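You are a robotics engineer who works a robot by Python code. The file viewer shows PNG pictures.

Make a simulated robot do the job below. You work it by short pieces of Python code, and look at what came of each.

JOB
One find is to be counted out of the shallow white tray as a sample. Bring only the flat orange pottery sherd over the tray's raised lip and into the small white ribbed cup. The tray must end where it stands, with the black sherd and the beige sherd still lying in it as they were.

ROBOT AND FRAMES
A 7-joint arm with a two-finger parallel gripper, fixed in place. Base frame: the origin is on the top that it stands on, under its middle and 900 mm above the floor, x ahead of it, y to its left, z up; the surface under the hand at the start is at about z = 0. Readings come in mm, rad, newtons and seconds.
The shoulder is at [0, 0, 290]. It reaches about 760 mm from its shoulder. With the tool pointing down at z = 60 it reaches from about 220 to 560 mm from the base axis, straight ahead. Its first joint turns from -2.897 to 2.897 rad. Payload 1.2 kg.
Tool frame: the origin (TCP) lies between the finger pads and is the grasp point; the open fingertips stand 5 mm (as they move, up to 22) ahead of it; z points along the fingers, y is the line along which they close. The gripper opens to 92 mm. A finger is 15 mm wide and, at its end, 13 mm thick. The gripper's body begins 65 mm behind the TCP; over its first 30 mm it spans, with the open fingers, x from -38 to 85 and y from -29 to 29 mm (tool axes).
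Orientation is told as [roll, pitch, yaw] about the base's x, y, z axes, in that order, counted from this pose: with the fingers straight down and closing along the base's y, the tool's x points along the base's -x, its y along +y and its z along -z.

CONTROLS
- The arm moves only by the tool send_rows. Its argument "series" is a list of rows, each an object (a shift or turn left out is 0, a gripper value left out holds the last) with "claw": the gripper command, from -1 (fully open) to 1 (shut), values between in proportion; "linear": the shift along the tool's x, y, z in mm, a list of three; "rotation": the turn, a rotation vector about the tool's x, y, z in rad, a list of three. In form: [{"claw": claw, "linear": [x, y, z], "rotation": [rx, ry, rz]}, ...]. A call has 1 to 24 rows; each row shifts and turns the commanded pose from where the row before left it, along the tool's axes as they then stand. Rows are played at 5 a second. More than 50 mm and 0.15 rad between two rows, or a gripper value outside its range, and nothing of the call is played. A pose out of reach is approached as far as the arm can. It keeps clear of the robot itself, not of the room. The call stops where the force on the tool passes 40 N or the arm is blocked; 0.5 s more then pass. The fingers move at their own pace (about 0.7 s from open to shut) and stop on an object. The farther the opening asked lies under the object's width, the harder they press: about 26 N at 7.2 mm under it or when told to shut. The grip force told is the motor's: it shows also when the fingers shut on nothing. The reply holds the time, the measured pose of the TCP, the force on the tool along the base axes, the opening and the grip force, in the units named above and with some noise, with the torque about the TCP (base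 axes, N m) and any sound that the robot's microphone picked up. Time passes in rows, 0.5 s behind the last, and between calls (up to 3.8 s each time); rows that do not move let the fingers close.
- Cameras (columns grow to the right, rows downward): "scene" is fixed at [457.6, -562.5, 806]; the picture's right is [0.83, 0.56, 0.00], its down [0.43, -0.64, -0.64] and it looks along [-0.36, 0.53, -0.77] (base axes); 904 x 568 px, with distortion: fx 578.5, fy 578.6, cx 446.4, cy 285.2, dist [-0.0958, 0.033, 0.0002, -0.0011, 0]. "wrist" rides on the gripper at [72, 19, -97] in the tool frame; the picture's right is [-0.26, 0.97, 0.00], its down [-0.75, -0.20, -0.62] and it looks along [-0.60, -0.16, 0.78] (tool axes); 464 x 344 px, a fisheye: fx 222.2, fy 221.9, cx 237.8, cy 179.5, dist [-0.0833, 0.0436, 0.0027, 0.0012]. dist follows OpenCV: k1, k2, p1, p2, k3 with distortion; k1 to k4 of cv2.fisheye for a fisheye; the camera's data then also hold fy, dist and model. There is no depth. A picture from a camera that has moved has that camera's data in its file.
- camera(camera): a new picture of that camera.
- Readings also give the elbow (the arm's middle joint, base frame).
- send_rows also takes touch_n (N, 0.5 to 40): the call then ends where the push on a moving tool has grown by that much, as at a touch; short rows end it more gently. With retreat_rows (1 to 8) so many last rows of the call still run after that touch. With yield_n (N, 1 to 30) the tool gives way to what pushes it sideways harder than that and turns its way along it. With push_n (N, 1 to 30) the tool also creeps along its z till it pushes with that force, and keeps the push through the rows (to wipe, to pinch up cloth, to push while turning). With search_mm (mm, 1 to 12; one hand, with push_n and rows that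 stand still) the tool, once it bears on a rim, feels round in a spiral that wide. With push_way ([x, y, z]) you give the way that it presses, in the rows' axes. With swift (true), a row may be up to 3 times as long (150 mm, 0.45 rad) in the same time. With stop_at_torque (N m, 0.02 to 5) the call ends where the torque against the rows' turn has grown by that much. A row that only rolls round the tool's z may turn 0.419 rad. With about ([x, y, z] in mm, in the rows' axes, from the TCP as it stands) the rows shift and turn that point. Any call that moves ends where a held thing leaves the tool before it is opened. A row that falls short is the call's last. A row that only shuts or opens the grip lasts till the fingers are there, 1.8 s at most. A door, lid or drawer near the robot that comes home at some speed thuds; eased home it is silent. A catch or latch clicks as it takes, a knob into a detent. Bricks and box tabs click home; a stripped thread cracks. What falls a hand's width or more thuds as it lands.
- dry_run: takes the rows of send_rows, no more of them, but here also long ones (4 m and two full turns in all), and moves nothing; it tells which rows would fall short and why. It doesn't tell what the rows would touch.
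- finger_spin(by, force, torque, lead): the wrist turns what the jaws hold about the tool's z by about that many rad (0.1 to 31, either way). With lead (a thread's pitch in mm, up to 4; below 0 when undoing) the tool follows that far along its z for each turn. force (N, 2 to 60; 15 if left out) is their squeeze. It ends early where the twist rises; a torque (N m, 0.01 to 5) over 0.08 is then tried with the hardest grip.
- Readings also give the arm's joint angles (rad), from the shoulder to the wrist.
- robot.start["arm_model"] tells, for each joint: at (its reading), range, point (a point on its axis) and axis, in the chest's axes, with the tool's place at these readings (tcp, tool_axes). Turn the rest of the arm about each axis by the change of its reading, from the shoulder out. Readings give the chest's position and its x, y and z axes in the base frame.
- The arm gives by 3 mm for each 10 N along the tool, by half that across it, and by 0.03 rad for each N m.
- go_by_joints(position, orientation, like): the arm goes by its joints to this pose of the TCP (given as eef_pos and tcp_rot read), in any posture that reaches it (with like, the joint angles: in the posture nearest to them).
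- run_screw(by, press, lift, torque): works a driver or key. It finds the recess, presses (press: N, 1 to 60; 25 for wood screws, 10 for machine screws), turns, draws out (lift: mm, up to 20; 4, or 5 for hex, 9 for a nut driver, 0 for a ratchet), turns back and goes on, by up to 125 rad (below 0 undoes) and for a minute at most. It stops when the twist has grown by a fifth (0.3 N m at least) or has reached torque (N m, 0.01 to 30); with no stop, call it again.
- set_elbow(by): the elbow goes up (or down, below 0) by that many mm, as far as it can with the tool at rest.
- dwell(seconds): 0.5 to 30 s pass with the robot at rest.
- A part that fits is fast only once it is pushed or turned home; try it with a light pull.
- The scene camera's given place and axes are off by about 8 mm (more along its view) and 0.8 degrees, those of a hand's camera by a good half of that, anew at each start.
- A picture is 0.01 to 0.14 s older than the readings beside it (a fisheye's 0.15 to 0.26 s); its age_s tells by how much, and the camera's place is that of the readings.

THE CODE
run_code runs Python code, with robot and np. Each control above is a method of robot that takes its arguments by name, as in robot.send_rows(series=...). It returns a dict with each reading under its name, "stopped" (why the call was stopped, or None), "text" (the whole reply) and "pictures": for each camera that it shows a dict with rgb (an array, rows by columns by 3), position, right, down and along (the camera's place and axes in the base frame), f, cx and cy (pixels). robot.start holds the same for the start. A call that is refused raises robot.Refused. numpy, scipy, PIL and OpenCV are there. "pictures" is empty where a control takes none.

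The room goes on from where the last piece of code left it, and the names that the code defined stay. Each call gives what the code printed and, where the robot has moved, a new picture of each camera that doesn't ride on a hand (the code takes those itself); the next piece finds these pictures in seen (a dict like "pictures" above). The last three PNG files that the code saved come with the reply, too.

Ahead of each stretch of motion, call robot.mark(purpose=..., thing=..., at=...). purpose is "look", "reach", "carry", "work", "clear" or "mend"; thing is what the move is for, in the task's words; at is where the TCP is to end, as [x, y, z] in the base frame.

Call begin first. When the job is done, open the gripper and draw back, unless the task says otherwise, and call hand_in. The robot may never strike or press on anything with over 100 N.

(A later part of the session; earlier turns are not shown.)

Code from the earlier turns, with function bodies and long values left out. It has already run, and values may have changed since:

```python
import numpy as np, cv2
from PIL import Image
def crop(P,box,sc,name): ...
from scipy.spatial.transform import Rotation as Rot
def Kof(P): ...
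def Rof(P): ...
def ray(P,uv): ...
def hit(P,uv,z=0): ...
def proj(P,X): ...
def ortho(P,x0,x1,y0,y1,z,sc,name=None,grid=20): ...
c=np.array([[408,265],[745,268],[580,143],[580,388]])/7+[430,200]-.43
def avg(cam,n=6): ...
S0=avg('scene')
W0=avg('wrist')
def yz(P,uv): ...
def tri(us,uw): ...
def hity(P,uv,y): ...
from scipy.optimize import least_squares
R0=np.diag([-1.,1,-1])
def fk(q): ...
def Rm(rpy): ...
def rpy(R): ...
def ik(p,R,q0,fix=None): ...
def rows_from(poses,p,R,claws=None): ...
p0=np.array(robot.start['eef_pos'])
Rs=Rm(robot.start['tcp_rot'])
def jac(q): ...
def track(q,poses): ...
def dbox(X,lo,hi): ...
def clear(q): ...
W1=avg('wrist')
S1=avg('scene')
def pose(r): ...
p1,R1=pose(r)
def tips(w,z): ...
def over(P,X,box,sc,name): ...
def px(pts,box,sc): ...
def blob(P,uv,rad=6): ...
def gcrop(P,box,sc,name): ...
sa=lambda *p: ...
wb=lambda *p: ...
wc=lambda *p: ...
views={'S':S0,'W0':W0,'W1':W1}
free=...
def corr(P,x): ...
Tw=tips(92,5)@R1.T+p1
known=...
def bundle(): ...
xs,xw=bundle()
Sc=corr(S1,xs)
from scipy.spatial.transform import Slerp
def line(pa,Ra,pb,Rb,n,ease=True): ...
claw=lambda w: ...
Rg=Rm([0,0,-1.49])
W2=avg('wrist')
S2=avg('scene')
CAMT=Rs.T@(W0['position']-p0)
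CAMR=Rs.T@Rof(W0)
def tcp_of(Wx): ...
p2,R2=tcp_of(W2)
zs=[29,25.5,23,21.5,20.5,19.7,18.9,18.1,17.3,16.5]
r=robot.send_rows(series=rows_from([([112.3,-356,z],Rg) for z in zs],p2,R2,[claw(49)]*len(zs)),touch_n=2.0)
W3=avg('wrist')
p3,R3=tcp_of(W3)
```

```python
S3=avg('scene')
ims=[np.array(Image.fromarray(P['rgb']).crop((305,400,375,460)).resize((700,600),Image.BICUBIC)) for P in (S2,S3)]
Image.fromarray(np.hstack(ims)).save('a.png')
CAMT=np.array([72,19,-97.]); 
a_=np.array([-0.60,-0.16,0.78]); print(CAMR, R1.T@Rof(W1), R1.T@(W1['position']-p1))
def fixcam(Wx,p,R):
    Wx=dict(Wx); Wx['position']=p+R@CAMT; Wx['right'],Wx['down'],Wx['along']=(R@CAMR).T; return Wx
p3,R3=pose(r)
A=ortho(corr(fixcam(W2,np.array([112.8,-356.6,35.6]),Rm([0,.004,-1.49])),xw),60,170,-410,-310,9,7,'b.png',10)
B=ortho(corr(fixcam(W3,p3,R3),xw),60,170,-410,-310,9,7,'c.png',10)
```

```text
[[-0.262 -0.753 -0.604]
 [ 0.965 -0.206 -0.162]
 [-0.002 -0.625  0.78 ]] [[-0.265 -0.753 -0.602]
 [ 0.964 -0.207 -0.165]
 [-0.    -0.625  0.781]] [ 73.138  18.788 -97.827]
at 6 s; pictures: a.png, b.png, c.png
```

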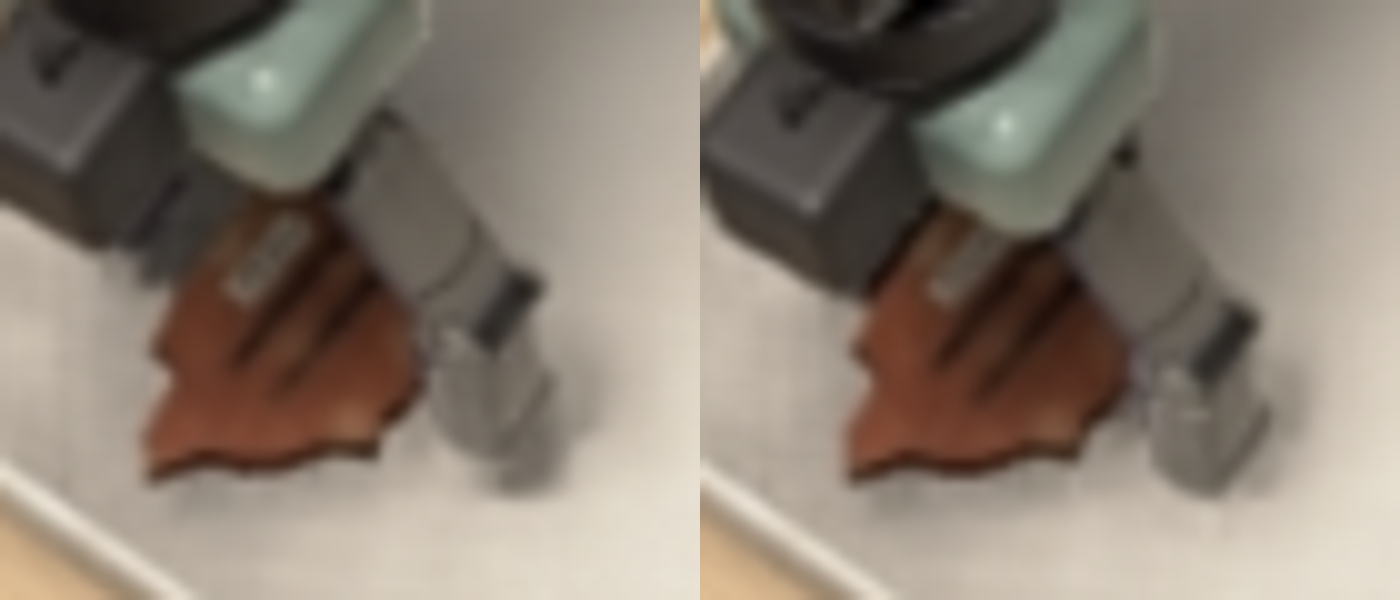

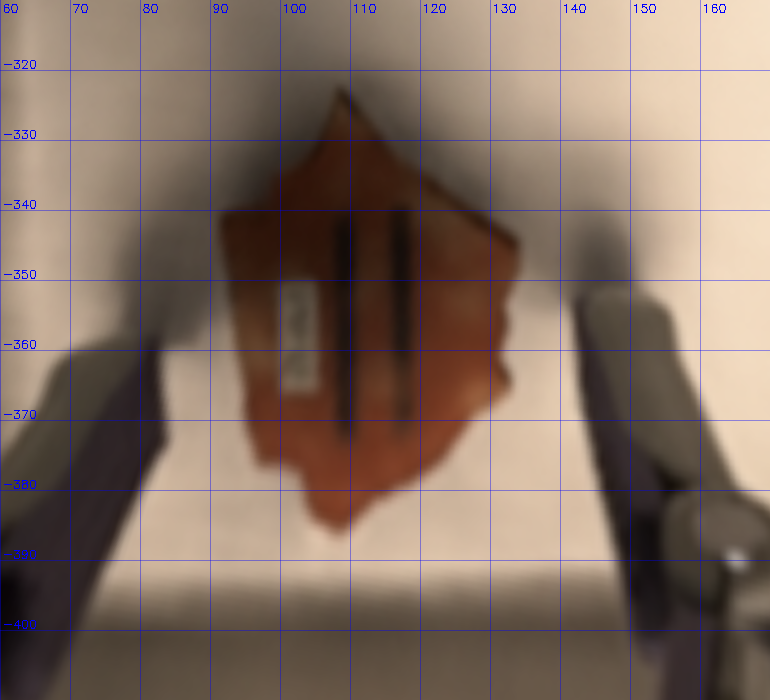

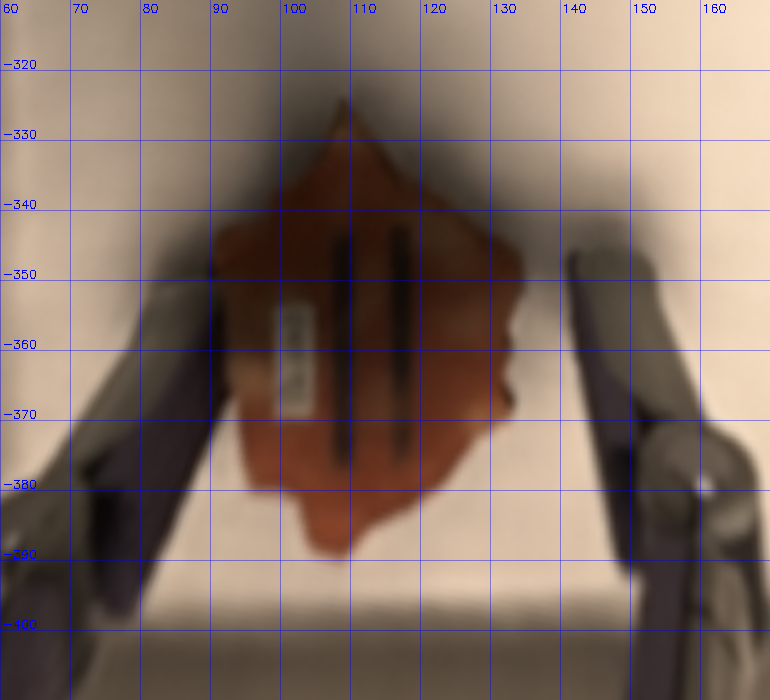

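```python
d=[(-1.6,.2,-.4),(-1.4,.2,-.8)]+[(0,0,-.8)]*8
ps=p3+np.cumsum(d,0)
robot.mark(purpose='reach',thing='orange pottery sherd',at=[113.4,-356.7,20])
r=robot.send_rows(series=rows_from([(p,R3) for p in ps],p3,R3),touch_n=2.5); print(r['text'])
p4,R4=pose(r); W4=fixcam(avg('wrist'),p4,R4)
over(corr(W4,xw),tips(r['opening'],17)@R4.T+p4,(140,85,360,270),5,'a.png')
```

```text
t: 7.2
eef_pos: [116.1, -356.2, 23.4]
tcp_rot: [0.003, -0.005, -1.49]
contact_force: [0.4, -0.2, 1.4]
torque: [0.02, 0.03, 0.02]
opening: 48.7
grip_force: 0.1
joint angles: [1.778, 1.066, 0.829, 1.847, 0.742, 0.304, -0.075]
elbow: [-35.2, -261.5, 414.6]
joints allow a turn about the tool's z of: [3.316, -3.142]
chest position: [0.2, 0.3, 289.2]
chest axes: [[1.0, 0.0, 0.0], [0.0, 1.0, 0.0], [0.0, 0.0, 1.0]]
stopped in row 3: the force on the tool changed by as much as was asked; the commanded pose now lies on the row's line, as far along as the tool got
at 7 s; pictures: scene, a.png
```

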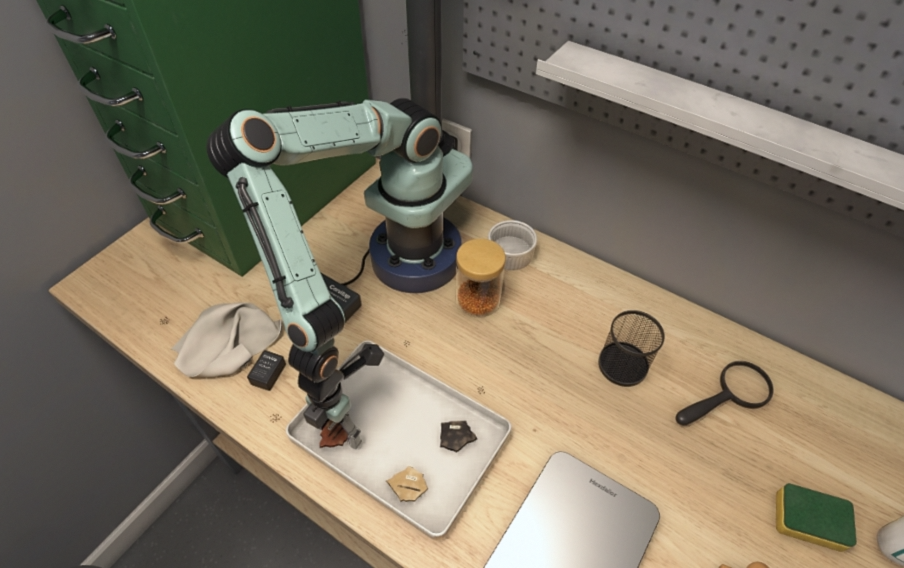

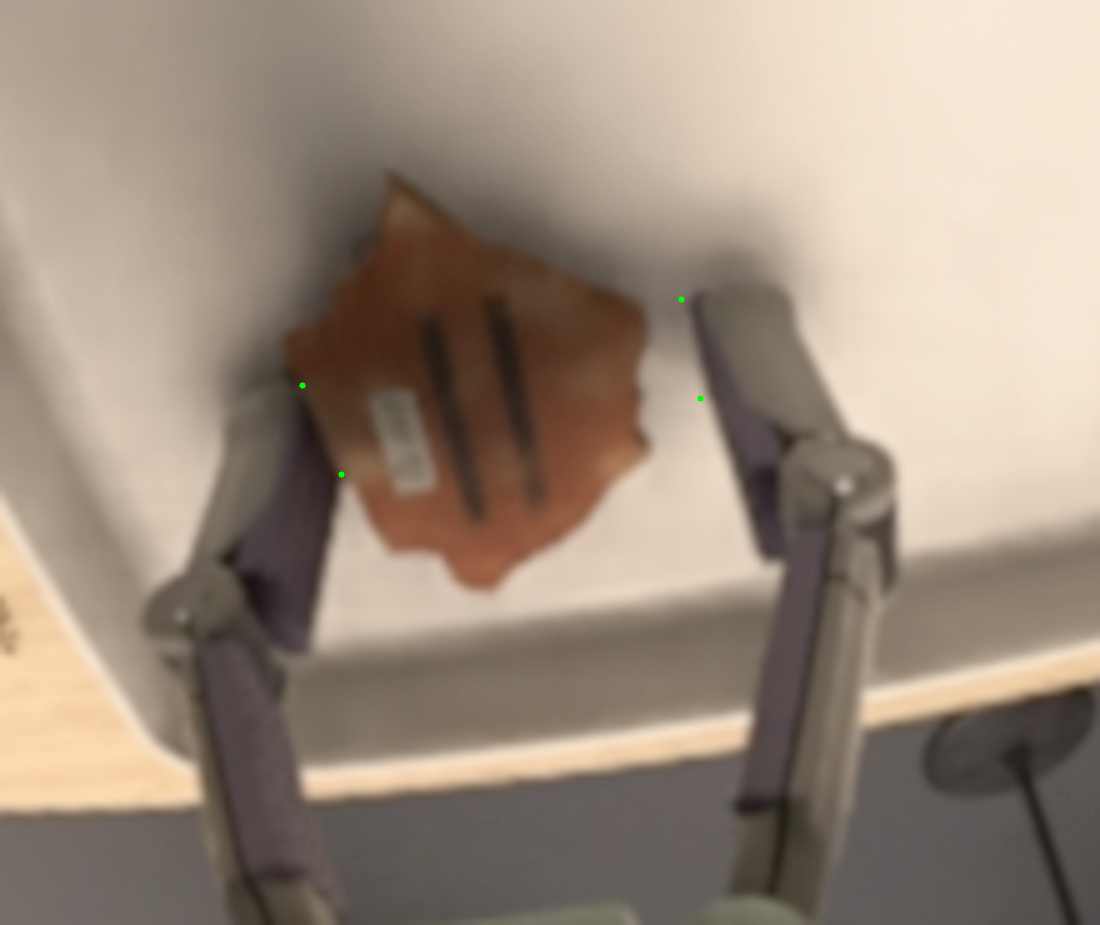

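```python
d=[(-1.8,0,1.2),(-.6,0,.8),(0,0,0),(0,0,0)]
ps=p4+np.cumsum(d,0)
robot.mark(purpose='reach',thing='orange pottery sherd',at=ps[-1].round(1).tolist())
r=robot.send_rows(series=rows_from([(p,R4) for p in ps],p4,R4,[claw(45),claw(40),claw(34),claw(34)])); print(r['text'])
p5,R5=pose(r); W5=fixcam(avg('wrist'),p5,R5); S5=avg('scene')
over(corr(W5,xw),tips(r['opening'],19)@R5.T+p5,(140,85,360,270),5,'a.png')
gcrop(S5,(300,395,380,465),10,'b.png')
```

```text
t: 8.8
eef_pos: [109.7, -353.8, 25.1]
tcp_rot: [0.001, -0.005, -1.49]
contact_force: [-0.8, -0.5, -0.4]
mean force: [-0.45, 0.19, -0.13]
torque: [-0.01, 0.05, 0.02]
opening: 43.0
grip_force: 23.9
joint angles: [1.791, 1.058, 0.829, 1.864, 0.737, 0.3, -0.075]
elbow: [-37.3, -262.0, 415.5]
joints allow a turn about the tool's z of: [3.316, -3.142]
chest position: [0.2, 0.3, 289.2]
chest axes: [[1.0, 0.0, 0.0], [0.0, 1.0, 0.0], [0.0, 0.0, 1.0]]
at 9 s; pictures: scene, a.png, b.png
```

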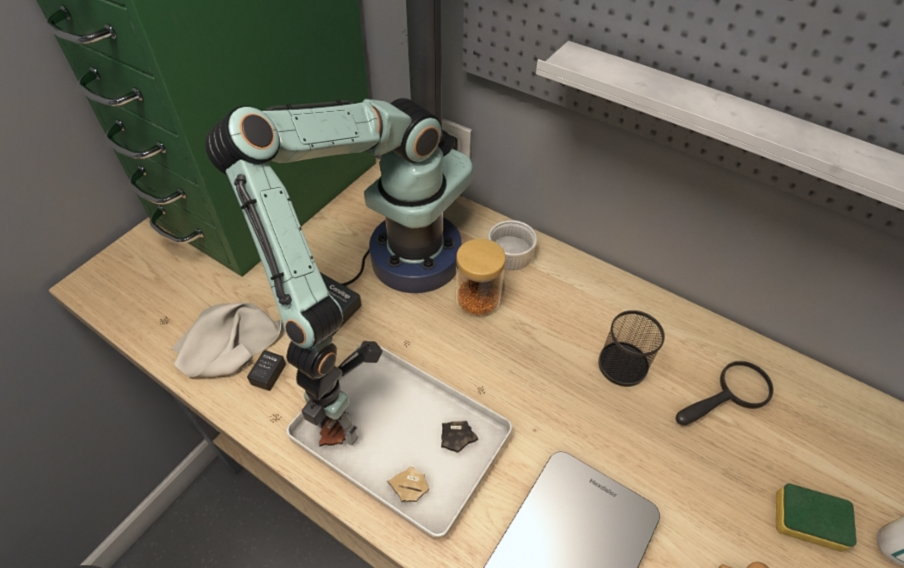

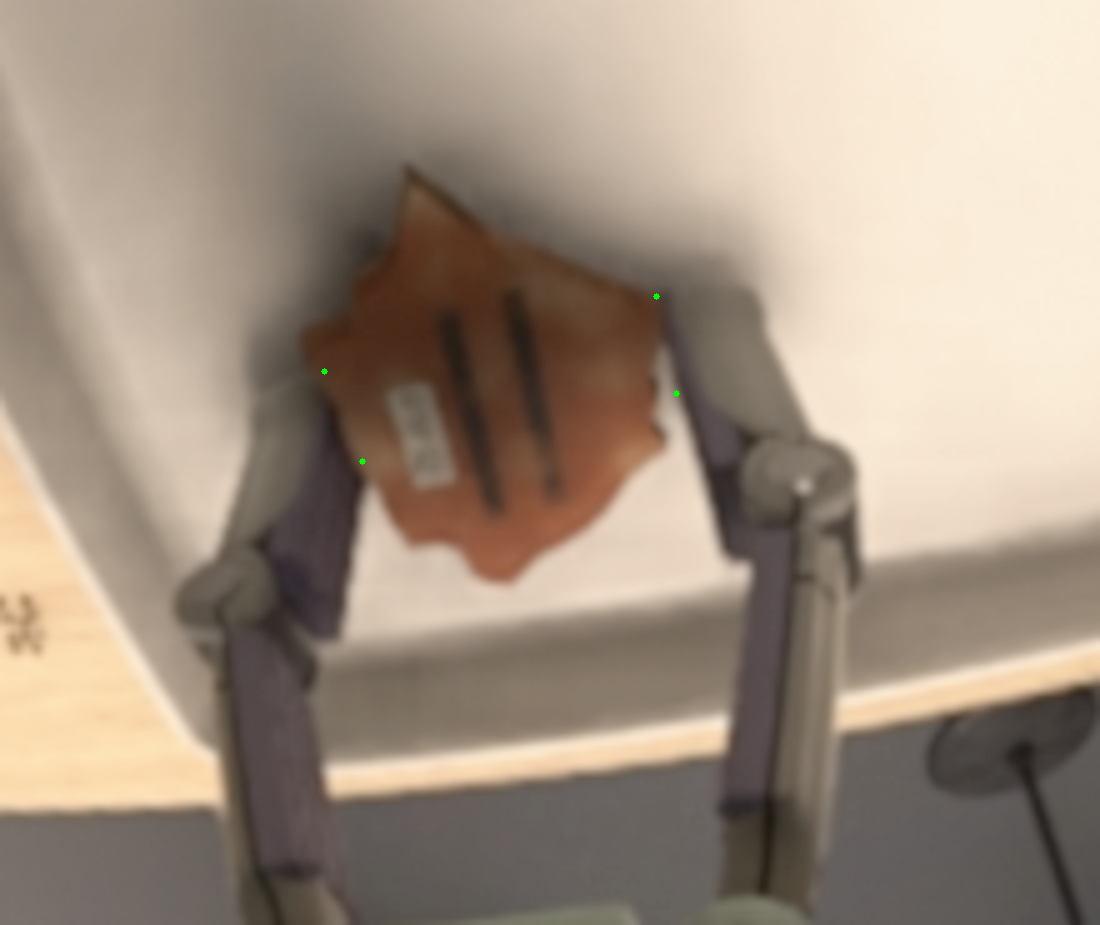

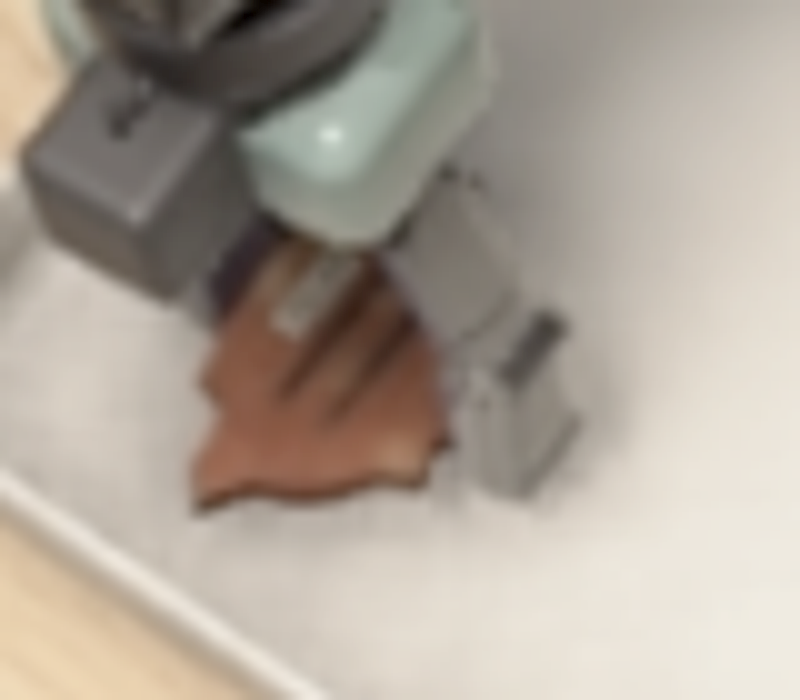

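```python
for q in ([1.852,0.909,0.946,1.904,0.787,0.447,-0.054],[1.791,1.038,0.848,1.843,0.756,0.344,-0.084],[1.775,1.068,0.831,1.841,0.745,0.305,-0.073],[1.778,1.066,0.829,1.847,0.742,0.304,-0.075],r['joint angles']):
    a,b,pts,_=fk(np.array(q)); print(a,rpy(b),pts[3])
Sk,Wk=S0,W0
S0,W0=corr(Sk,xs),corr(fixcam(Wk,p0,Rs),xw)
print('shelf front bottom',tri([[350,222],[785,380],[1450,625]],[[270,873],[430,705],[595,515]]))
print('shelf front top',tri([[352,182],[785,335],[1450,570]],[[287,920],[400,835]]))
S0,W0=Sk,Wk
for y in (80,90,100): print(hity(Sc,np.array([[350,222],[352,182]])/3+[420,0],y))
for y in (160,170,180): print(hity(Sc,[[568,41]],y))
ortho(Sc,80,200,50,170,44,8,'a.png',10)
j=np.array([[188,400],[528,400],[358,270],[358,522]])/7+[430,200]-.43
print(hit(Sc,j,108))
gcrop(S5,(190,90,400,460),3,'b.png')
gcrop(S5,(500,20,640,110),8,'c.png')
```

```text
[ 111.958 -349.567   84.951] [ 0.001  0.003 -1.5  ] [ -43.136 -236.944  454.458]
[ 112.79  -358.178   35.437] [ 0.     0.001 -1.491] [ -34.842 -258.574  420.289]
[ 116.071 -357.252   23.134] [ 0.002 -0.007 -1.493] [ -31.84  -262.921  412.1  ]
[ 114.685 -356.043   22.863] [ 0.002 -0.005 -1.49 ] [ -32.622 -262.598  412.589]
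[ 110.469 -353.875   23.769] [ 0.001 -0.004 -1.49 ] [ -35.817 -261.186  414.695]
[-0.633 -0.635 -0.632] [-0.352 -0.366 -0.354]
shelf front bottom (np.float64(79.02485844309334), np.float64(396.5511389313949))
[-0.604 -0.606 -0.6  ] [-0.246 -0.242]
shelf front top (np.float64(73.2865262491277), np.float64(419.71119196207195))
[[161.496  80.    395.851]
 [160.081  80.    415.056]]
[[156.952  90.    389.514]
 [155.516  90.    409.014]]
[[152.409 100.    383.178]
 [150.95  100.    402.972]]
[[166.773 160.    411.126]]
[[162.798 170.    405.69 ]]
[[158.822 180.    400.255]]
[[114.488 -38.565 108.   ]
 [180.188   6.106 108.   ]
 [125.009  19.442 108.   ]
 [167.156 -47.987 108.   ]]
at 9 s; pictures: a.png, b.png, c.png
```

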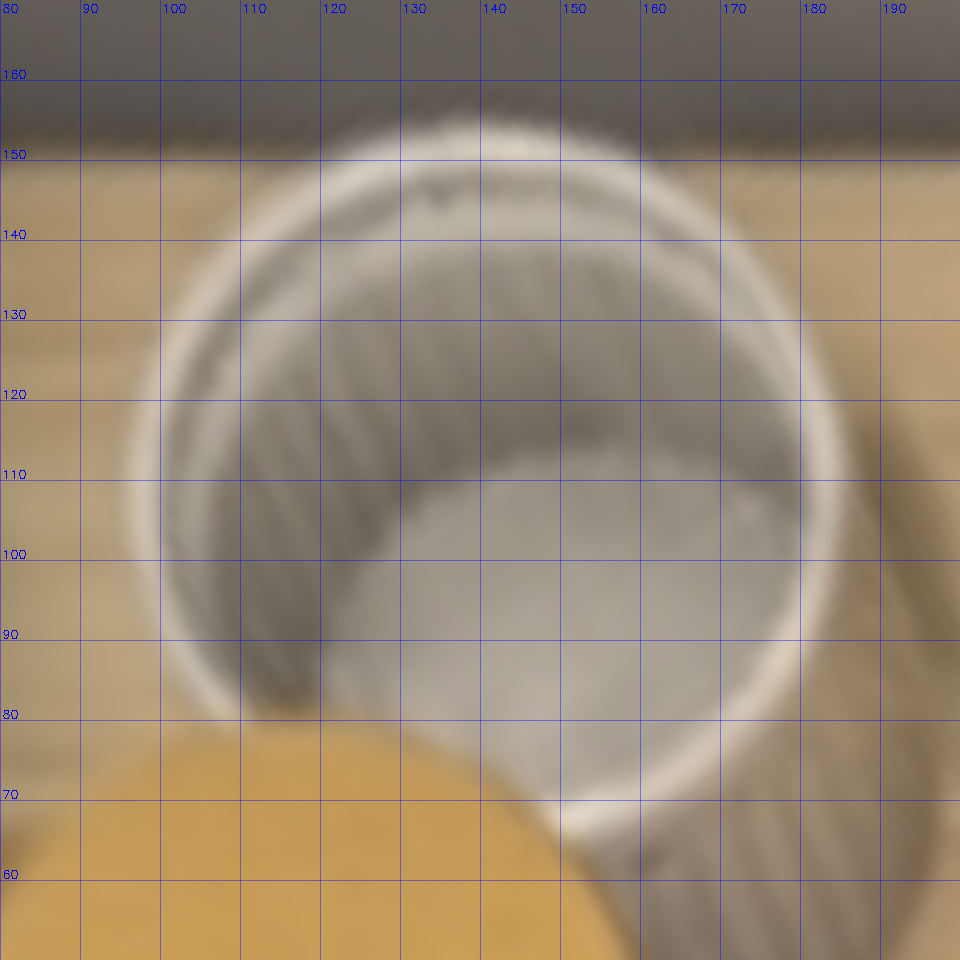

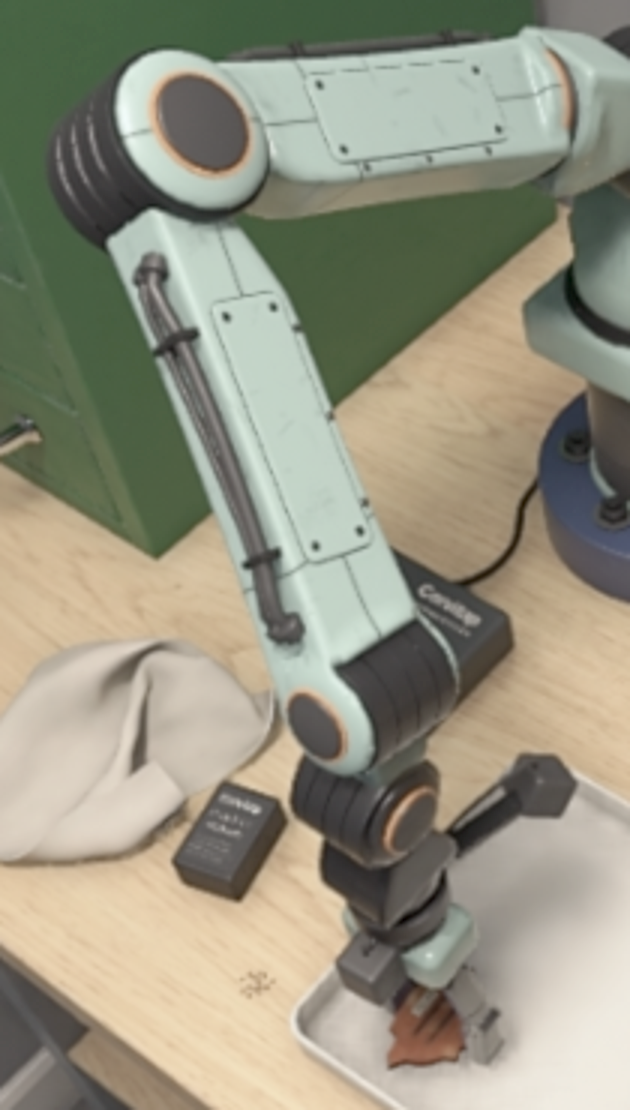

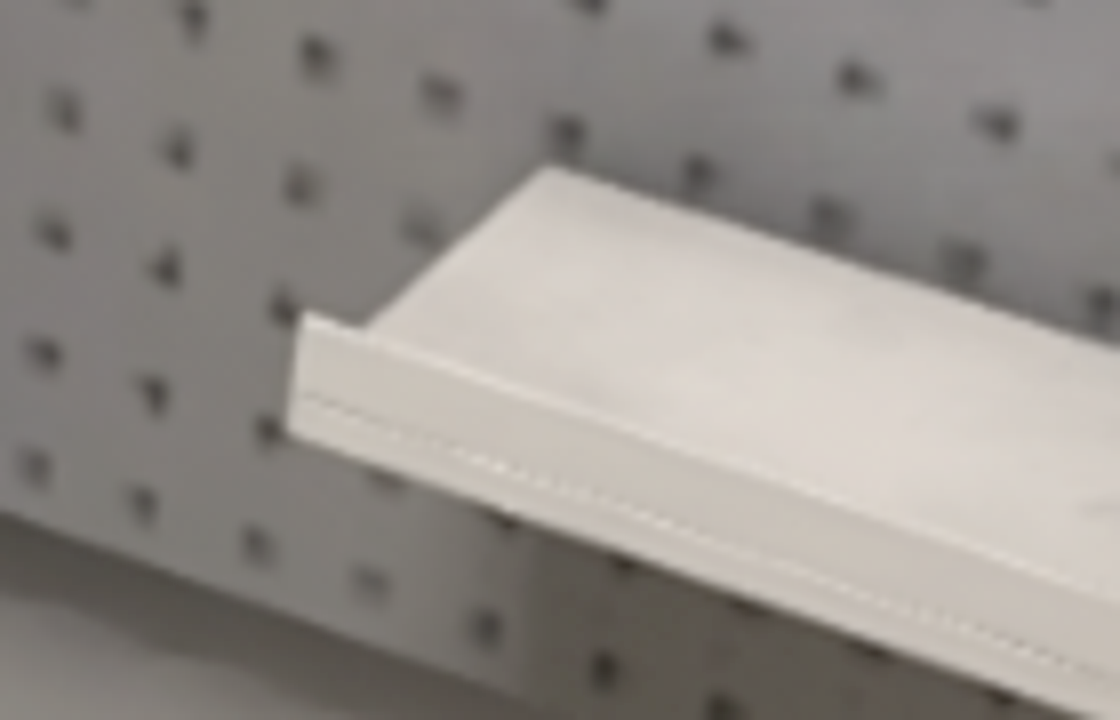

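```python
from scipy.interpolate import CubicSpline, PchipInterpolator
def cyl(c,a,rad,h):
    u=np.cross(a,[.3,.5,.8]); u/=np.linalg.norm(u); v=np.cross(a,u); t=np.linspace(0,2*np.pi,24)
    return np.concatenate([c+s*a+rad*(np.outer(np.cos(t),u)+np.outer(np.sin(t),v)) for s in np.linspace(-h,h,5)])
def clear(q):
    p,R,pts,axs=fk(q); lo,hi=(155,78,392),(900,210,420)
    fa=np.linspace(pts[3],pts[4],25); C=np.r_[cyl(pts[4],axs[4],34,40),cyl(pts[5],axs[5],33,36),cyl(pts[3],axs[3],42,45)]
    H=np.array([(32,0,20),(-32,0,20),(0,35,20),(0,-35,20),(0,42,-10),(0,-42,-10),(95,35,-97),(95,0,-97),(-60,20,-65),(-60,-20,-65),(0,40,-65),(0,-40,-65)])@R.T+p
    dc=lambda x,y,rr,h: round(np.hypot(np.maximum(0,np.hypot(H[:,0]-x,H[:,1]-y)-rr),np.maximum(0,H[:,2]-h)).min())
    return dict(fore=round(dbox(fa,lo,hi)-42),joints=round(dbox(C,lo,hi)),wall=round(174-C[:,1].max()),jar=dc(147,-15,41,112),pen=dc(417,2,42,105),cup=dc(141,109,45,45))
TIP=np.array([0,0,18.])
def Rlean(th,yaw): return Rot.from_euler('z',yaw).as_matrix()@Rot.from_euler('y',th).as_matrix()@R0
q5_=np.array(r['joint angles']); pc,Rc=fk(q5_)[:2]; pc=(pc+p5)/2
def spline(way,n,e=True):
    way=np.array(way,float); s=np.r_[0,np.cumsum(np.linalg.norm(np.diff(way[:,:3],axis=0),axis=1))]
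    f=CubicSpline(s,way,bc_type='natural'); t=(np.arange(n)+.5)/n
    v=np.minimum(1,np.minimum(t/.25,(1-t)/.35)) if e else np.ones(n); u=np.cumsum(v)/v.sum()*s[-1]
    out=[]
    for w in f(u): R=Rlean(w[3],w[4]); out.append((w[:3]-R@TIP,R))
    return out
TH,YW=0.31,-0.2
t0=pc+Rc@TIP
way=[[*t0,0,-1.49],[t0[0]+2,t0[1]+3,45,0,-1.49],[130,-332,80,.01,-1.42],[205,-245,100,.08,-1.15],[262,-125,95,.17,-.8],[268,-10,82,.25,-.5],[222,78,68,.30,-.27],[150,107,64,TH,YW]]
P=spline(way,24)
for (p,R),q in zip(P,track(q5_,P)): print((p+R@TIP).round(),q.round(2),fk(q)[2][3].round(),clear(q))
rows=rows_from(P,pc,Rc); print(max(np.linalg.norm(x['linear']) for x in rows),max(np.linalg.norm(x['rotation']) for x in rows))
print(robot.dry_run(series=rows)['text'])
Re=Rlean(TH,YW)
print(robot.dry_run(series=rows_from(P[1::2]+[(np.array([141,109,z])-Re@TIP,Re) for z in (50,35,17)],pc,Rc))['text'])
```

```text
[ 110. -354.   10.] [ 1.79  1.05  0.83  1.86  0.74  0.31 -0.08] [ -36. -260.  417.] {'fore': 346, 'joints': 329, 'wall': 383, 'jar': 201, 'pen': 339, 'cup': 330}
[ 110. -354.   19.] [ 1.8   1.02  0.85  1.87  0.74  0.34 -0.07] [ -37. -256.  424.] {'fore': 343, 'joints': 326, 'wall': 379, 'jar': 202, 'pen': 340, 'cup': 333}
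[ 111. -353.   35.] [ 1.81  0.98  0.87  1.89  0.75  0.37 -0.06] [ -38. -250.  435.] {'fore': 339, 'joints': 321, 'wall': 372, 'jar': 203, 'pen': 340, 'cup': 336}
[ 115. -348.   55.] [ 1.82  0.92  0.9   1.91  0.76  0.42 -0.05] [ -37. -241.  450.] {'fore': 331, 'joints': 314, 'wall': 362, 'jar': 203, 'pen': 338, 'cup': 338}
[ 127. -335.   77.] [ 1.81  0.86  0.95  1.94  0.76  0.47 -0.05] [ -32. -231.  466.] {'fore': 319, 'joints': 303, 'wall': 349, 'jar': 198, 'pen': 329, 'cup': 335}
[ 148. -313.   93.] [ 1.78  0.81  1.    1.98  0.77  0.52 -0.03] [ -22. -222.  477.] {'fore': 304, 'joints': 293, 'wall': 339, 'jar': 188, 'pen': 312, 'cup': 326}
[ 172. -286.  100.] [ 1.72  0.8   1.05  2.02  0.78  0.54 -0.01] [  -7. -219.  482.] {'fore': 289, 'joints': 284, 'wall': 334, 'jar': 174, 'pen': 287, 'cup': 310}
[ 197. -256.  100.] [1.63 0.8  1.08 2.04 0.8  0.55 0.02] [  13. -220.  481.] {'fore': 274, 'joints': 274, 'wall': 333, 'jar': 159, 'pen': 261, 'cup': 292}
[ 219. -224.   99.] [1.54 0.82 1.11 2.06 0.81 0.56 0.04] [  33. -219.  479.] {'fore': 257, 'joints': 249, 'wall': 333, 'jar': 145, 'pen': 222, 'cup': 272}
[ 237. -191.   98.] [1.44 0.83 1.13 2.08 0.83 0.57 0.06] [  55. -217.  477.] {'fore': 232, 'joints': 222, 'wall': 316, 'jar': 125, 'pen': 183, 'cup': 246}
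[ 252. -157.   97.] [1.34 0.84 1.15 2.09 0.84 0.58 0.08] [  77. -213.  474.] {'fore': 204, 'joints': 195, 'wall': 287, 'jar': 104, 'pen': 147, 'cup': 220}
[ 263. -122.   95.] [1.24 0.86 1.17 2.1  0.85 0.59 0.1 ] [ 100. -207.  470.] {'fore': 174, 'joints': 167, 'wall': 258, 'jar': 85, 'pen': 115, 'cup': 193}
[270. -86.  92.] [1.13 0.89 1.18 2.11 0.87 0.6  0.12] [ 124. -198.  464.] {'fore': 143, 'joints': 138, 'wall': 227, 'jar': 69, 'pen': 89, 'cup': 166}
[272. -49.  87.] [1.02 0.92 1.19 2.12 0.88 0.6  0.15] [ 148. -187.  458.] {'fore': 111, 'joints': 110, 'wall': 195, 'jar': 59, 'pen': 77, 'cup': 138}
[268. -11.  82.] [0.91 0.95 1.21 2.14 0.89 0.59 0.18] [ 171. -173.  451.] {'fore': 80, 'joints': 84, 'wall': 162, 'jar': 55, 'pen': 56, 'cup': 109}
[258.  26.  76.] [0.79 0.98 1.22 2.17 0.9  0.57 0.23] [ 193. -156.  443.] {'fore': 52, 'joints': 60, 'wall': 129, 'jar': 56, 'pen': 51, 'cup': 78}
[242.  56.  72.] [0.7  1.01 1.24 2.2  0.9  0.55 0.28] [ 209. -140.  437.] {'fore': 36, 'joints': 38, 'wall': 98, 'jar': 51, 'pen': 67, 'cup': 51}
[224.  77.  68.] [0.64 1.03 1.26 2.26 0.89 0.52 0.34] [ 220. -128.  433.] {'fore': 28, 'joints': 29, 'wall': 75, 'jar': 47, 'pen': 86, 'cup': 33}
[204.  89.  66.] [0.61 1.04 1.28 2.32 0.88 0.49 0.41] [ 225. -121.  430.] {'fore': 24, 'joints': 28, 'wall': 58, 'jar': 41, 'pen': 107, 'cup': 29}
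[185.  97.  65.] [0.58 1.04 1.3  2.38 0.87 0.46 0.47] [ 228. -116.  429.] {'fore': 22, 'joints': 30, 'wall': 48, 'jar': 37, 'pen': 126, 'cup': 21}
[170. 102.  65.] [0.57 1.05 1.32 2.43 0.86 0.43 0.53] [ 231. -113.  428.] {'fore': 20, 'joints': 31, 'wall': 41, 'jar': 36, 'pen': 141, 'cup': 17}
[159. 105.  64.] [0.55 1.05 1.33 2.47 0.86 0.41 0.58] [ 233. -109.  427.] {'fore': 19, 'joints': 32, 'wall': 37, 'jar': 37, 'pen': 152, 'cup': 8}
[152. 106.  64.] [0.54 1.06 1.34 2.49 0.85 0.4  0.6 ] [ 234. -107.  427.] {'fore': 18, 'joints': 32, 'wall': 34, 'jar': 38, 'pen': 159, 'cup': 7}
[150. 107.  64.] [0.54 1.06 1.34 2.5  0.85 0.4  0.61] [ 235. -106.  427.] {'fore': 18, 'joints': 33, 'wall': 34, 'jar': 38, 'pen': 162, 'cup': 7}
39.12116140161569 0.10231026859917595
every row is in reach
every row is in reach
at 9 s; pictures: scene
```

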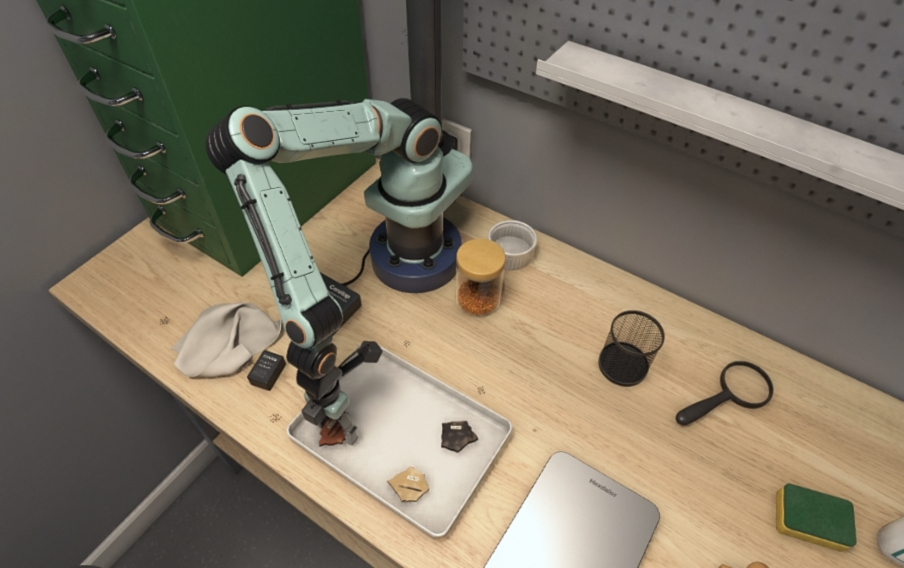

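```python
wayA=[[*t0,0,-1.49],[t0[0]+2,t0[1]+3,45,0,-1.49],[128,-332,75,.01,-1.42],[195,-245,92,.08,-1.15],[254,-125,90,.17,-.8],[262,5,79,.26,-.47]]
PA=spline(wayA,20); rows=rows_from(PA,pc,Rc)
print(max(np.linalg.norm(x['linear']) for x in rows),max(np.linalg.norm(x['rotation']) for x in rows))
qs=track(q5_,PA); print(qs[-1],{k:min(clear(q)[k] for q in qs) for k in clear(q5_)})
robot.mark(purpose='carry',thing='orange pottery sherd',at=PA[-1][0].round(1).tolist())
r=robot.send_rows(series=rows); print(r['text']); print(PA[-1][0],rpy(PA[-1][1]))
q6=np.array(r['joint angles']); print(fk(q6)[0],clear(q6))
W6=avg('wrist'); crop(W6,(0,0,464,344),3,'a.png')
```

```text
33.81027847164997 0.08801061910682242
[0.865 0.961 1.216 2.163 0.887 0.577 0.214] {'fore': 69, 'joints': 75, 'wall': 149, 'jar': 48, 'pen': 52, 'cup': 93}
t: 10.7
eef_pos: [174.2, -274.9, 110.0]
tcp_rot: [-0.002, 0.052, -1.234]
contact_force: [-0.2, 0.2, 0.1]
torque: [0.01, 0.02, -0.01]
opening: 34.4
grip_force: 0.1
joint angles: [1.707, 0.803, 1.047, 2.059, 0.771, 0.513, -0.002]
elbow: [-2.0, -223.7, 481.3]
joints allow a turn about the tool's z of: [3.142, -3.142]
chest position: [0.2, 0.3, 289.2]
chest axes: [[1.0, 0.0, 0.0], [0.0, 1.0, 0.0], [0.0, 0.0, 1.0]]
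stopped in row 8: the held thing left the tool; the commanded pose is now the measured one
[266.126   2.904  96.395] [ 0.    0.26 -0.47]
[ 173.419 -274.989  110.901] {'fore': 285, 'joints': 283, 'wall': 335, 'jar': 161, 'pen': 280, 'cup': 297}
at 11 s; pictures: scene, a.png
```

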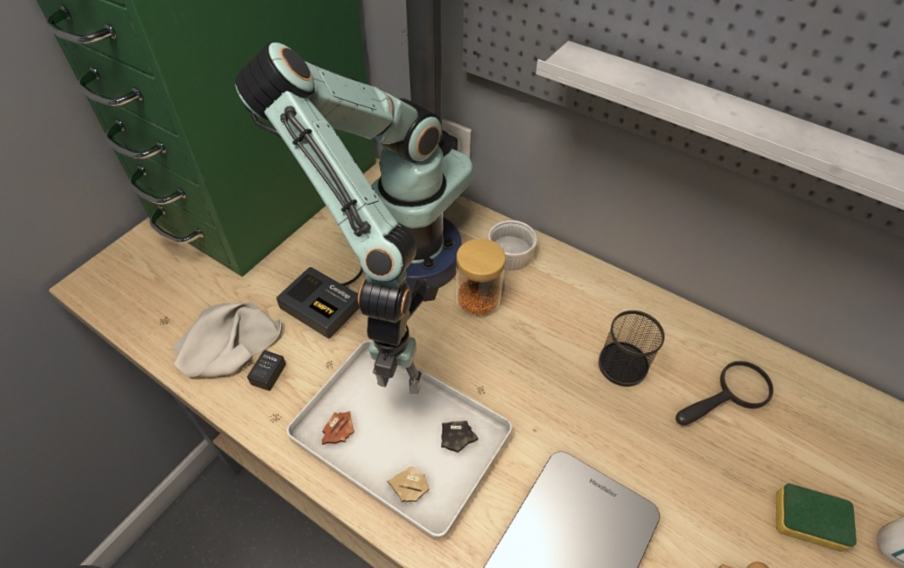

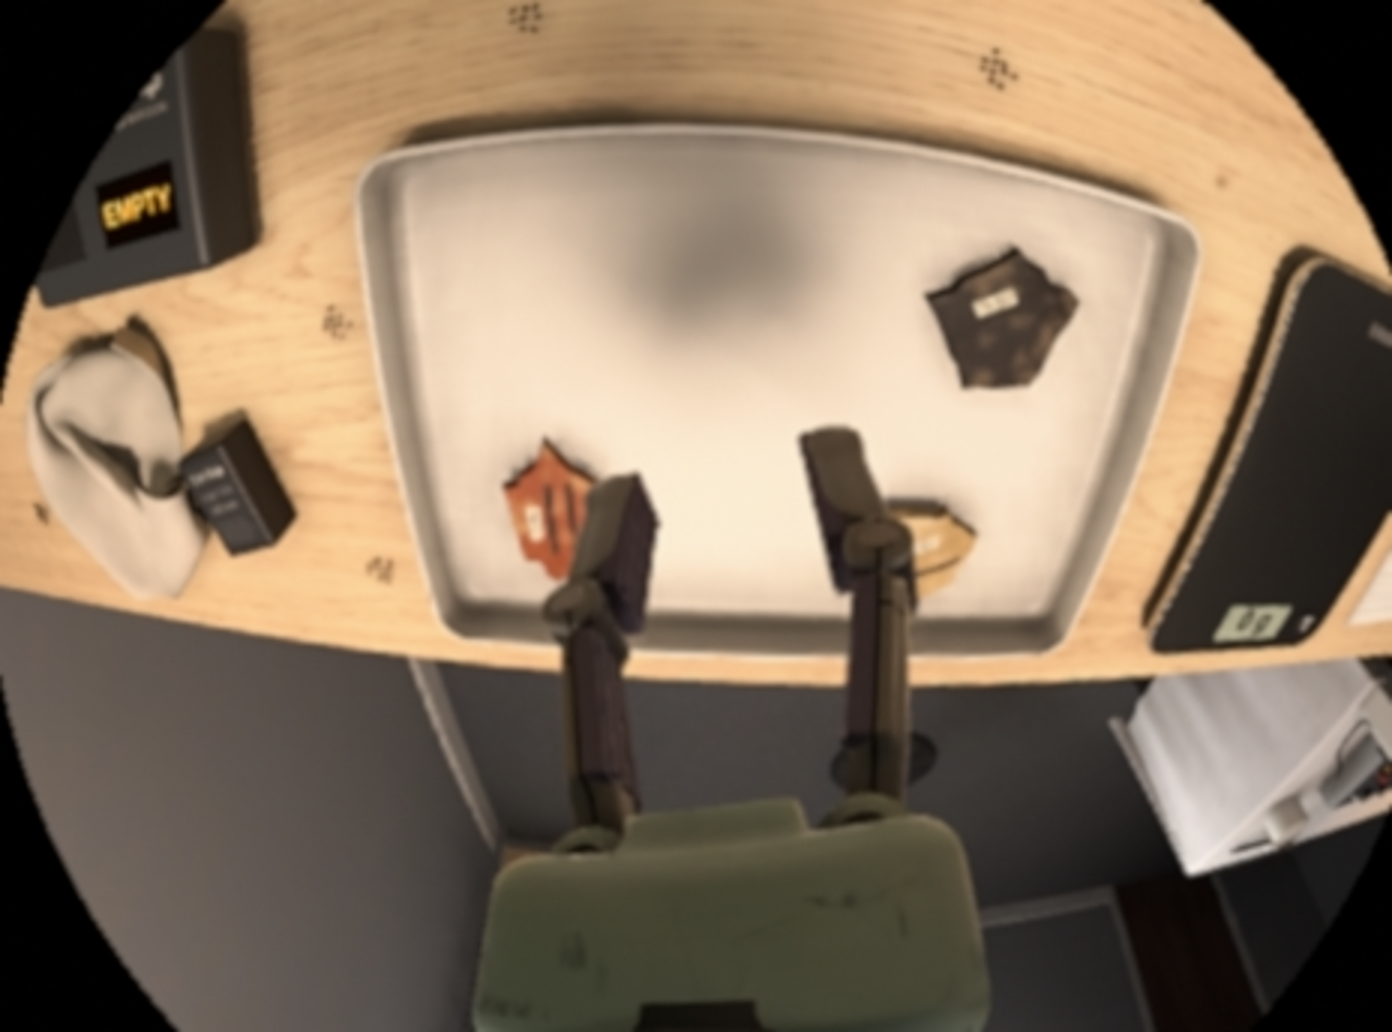

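```python
S6=avg('scene',16); W6=avg('wrist',16)
p6=(fk(q6)[0]+np.array(r['eef_pos']))/2; R6=Rm(r['tcp_rot']); W6=fixcam(W6,p6,R6)
def big(P,box,sc,g=0.7):
    im=np.array(Image.fromarray(P['rgb']).crop(box).resize(((box[2]-box[0])*sc,(box[3]-box[1])*sc),Image.LANCZOS)); return (255*(im/255.)**g).astype(np.uint8)
Image.fromarray(np.hstack([big(P,(312,403,362,453),14) for P in (S0,S6)])).save('a.png')
Image.fromarray(np.hstack([big(W6,(158,138,218,198),12),big(W6,(304,76,364,136),12)])).save('b.png')
Image.fromarray(np.hstack([big(W4,(175,110,310,225),6,.5),big(W5,(175,110,310,225),6,.5)])).save('c.png')
def shift(A,B,box):
    a=A['rgb'][box[1]:box[3],box[0]:box[2]].mean(2).astype(np.float32); b=B['rgb'][box[1]:box[3],box[0]:box[2]].mean(2).astype(np.float32)
    return cv2.findTransformECC(a,b,np.eye(2,3,dtype=np.float32),cv2.MOTION_TRANSLATION)[1][:,2]
for P in (S1,S2,S3,S5,S6): print(shift(S0,P,(435,415,482,457)),shift(S0,P,(382,462,433,506)))
```

```text
[-0.004 -0.006] [-0.005  0.003]
[-0.004 -0.003] [-0.015 -0.006]
[0.017 0.051] [0.032 0.052]
[1.023 0.072] [1.288 0.144]
[ 0.982 -0.014] [1.278 0.107]
at 11 s; pictures: a.png, b.png, c.png
```

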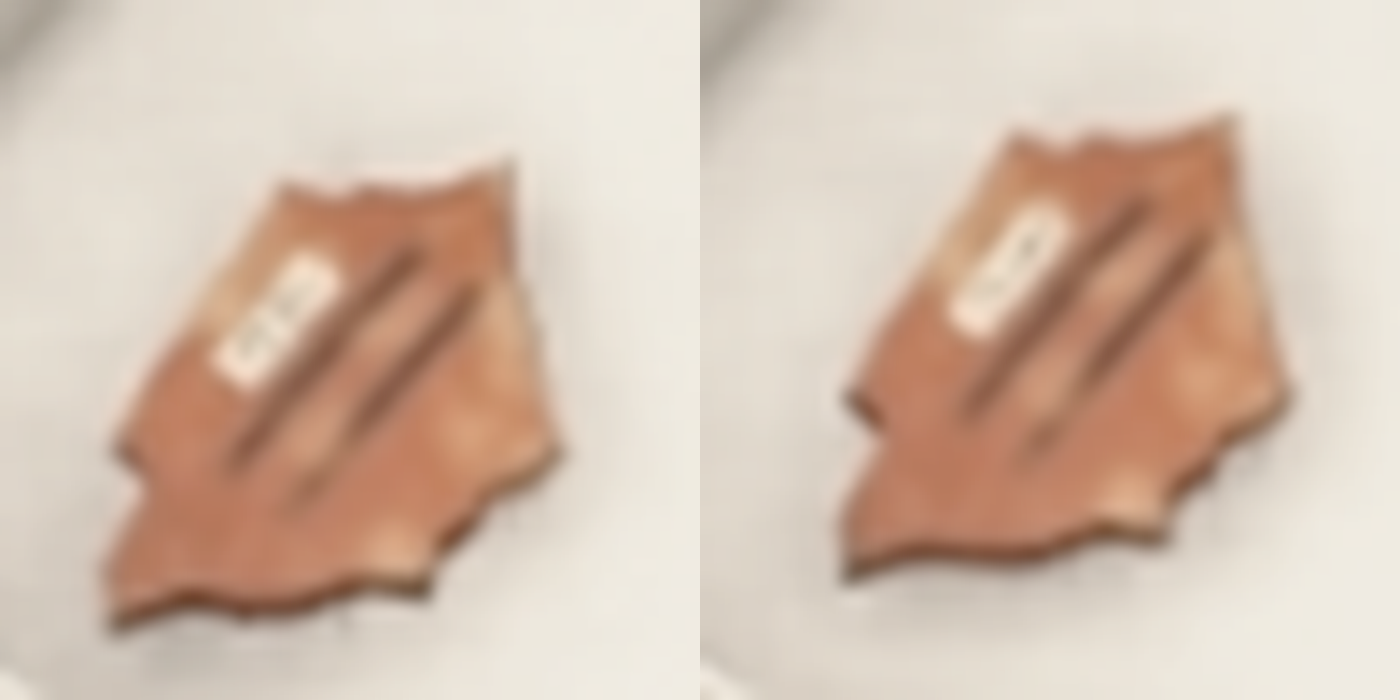

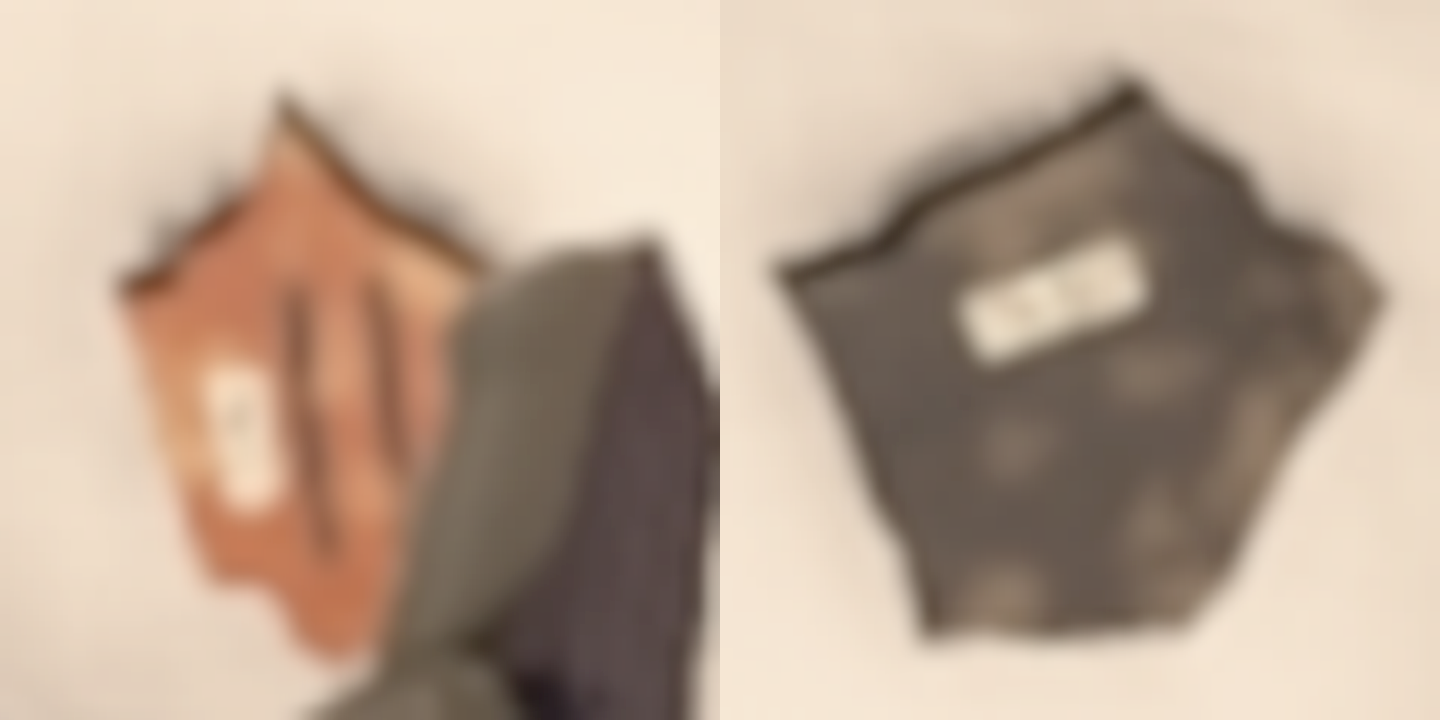

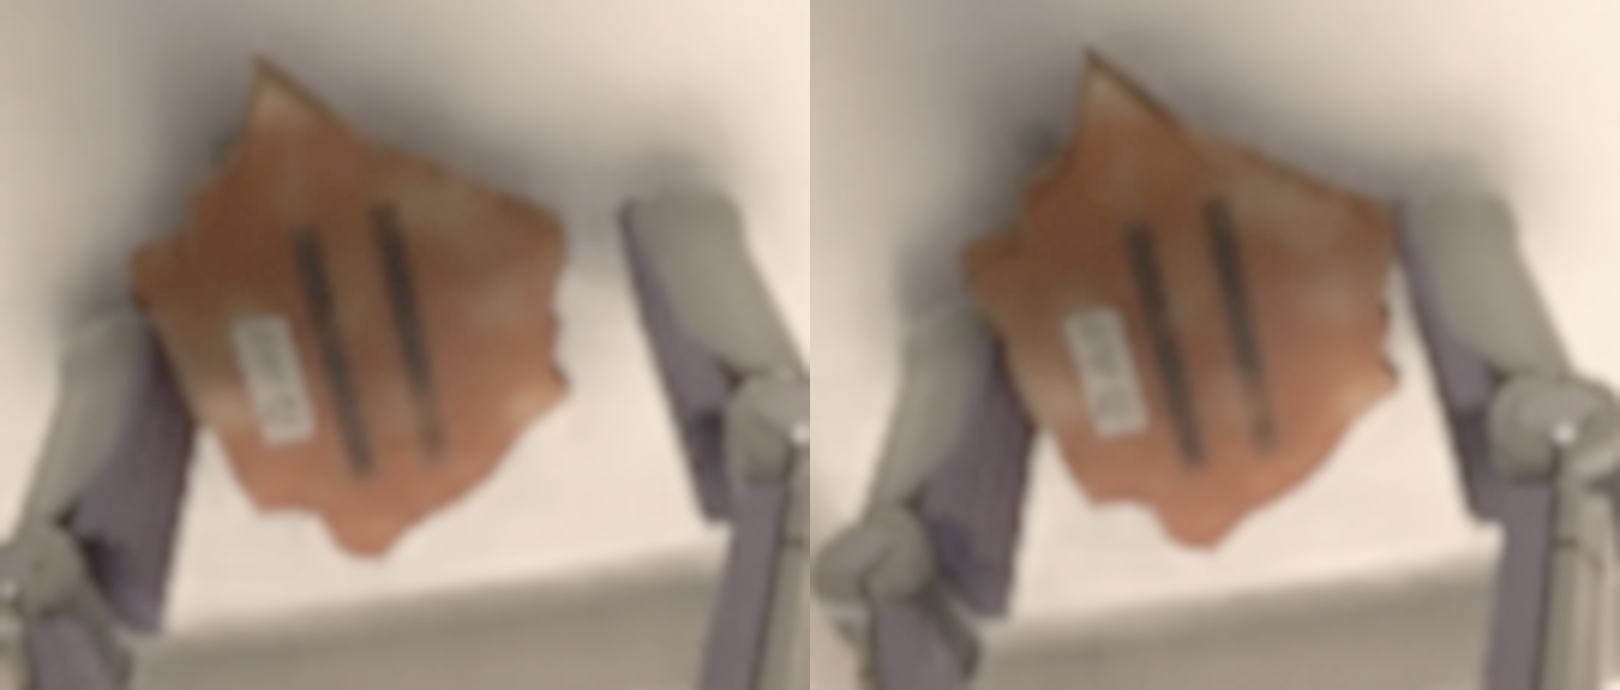

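```python
A=ortho(corr(S0,xs),70,155,-400,-305,10,8,'a.png',5); B=ortho(corr(S6,xs),70,155,-400,-305,10,8,'b.png',5)
f=lambda I: cv2.GaussianBlur(I[...,1].astype(np.float32),(0,0),3)
mask=np.zeros(A.shape[:2],np.uint8); mask[40:700,90:600]=1
wm=np.array([[1,0,8],[0,1,-45]],np.float32)
cc,wm=cv2.findTransformECC(f(A),f(B),wm,cv2.MOTION_EUCLIDEAN,(3,200,1e-6),mask,5)
def moved(xy):
    u=wm@np.array([(xy[0]-70)*8,(-305-xy[1])*8,1]); return np.array([70+u[0]/8,-305-u[1]/8])
dth=-np.arctan2(wm[1,0],wm[0,0]); print(cc,moved((112,-356)),np.degrees(dth))
ortho(corr(fixcam(W4,np.array([114.7,-356,23]),R4),xw),75,160,-400,-315,9,10,'c.png',5)
# finger advance against opening, from the right knuckle
Wt=corr(fixcam(W4,np.zeros(3),np.eye(3)),xw)
for w_,u in ((92,px([(1197,537)],(120,85),5)),(54.8,px([(875,487)],(140,85),5)),(48.7,px([(845,485)],(140,85),5)),(43,px([(803,484)],(140,85),5))):
    d=ray(Wt,u)[0]; print(w_,Wt['position']+d*(9-Wt['position'][0])/d[0])
```

```text
0.992193741599298 [ 110.987 -349.572] 0.8233661
92 [  9.     54.659 -37.323]
54.8 [  9.     37.034 -24.849]
48.7 [  9.     34.411 -23.717]
43 [  9.     30.662 -22.368]
at 11 s; pictures: a.png, b.png, c.png
```

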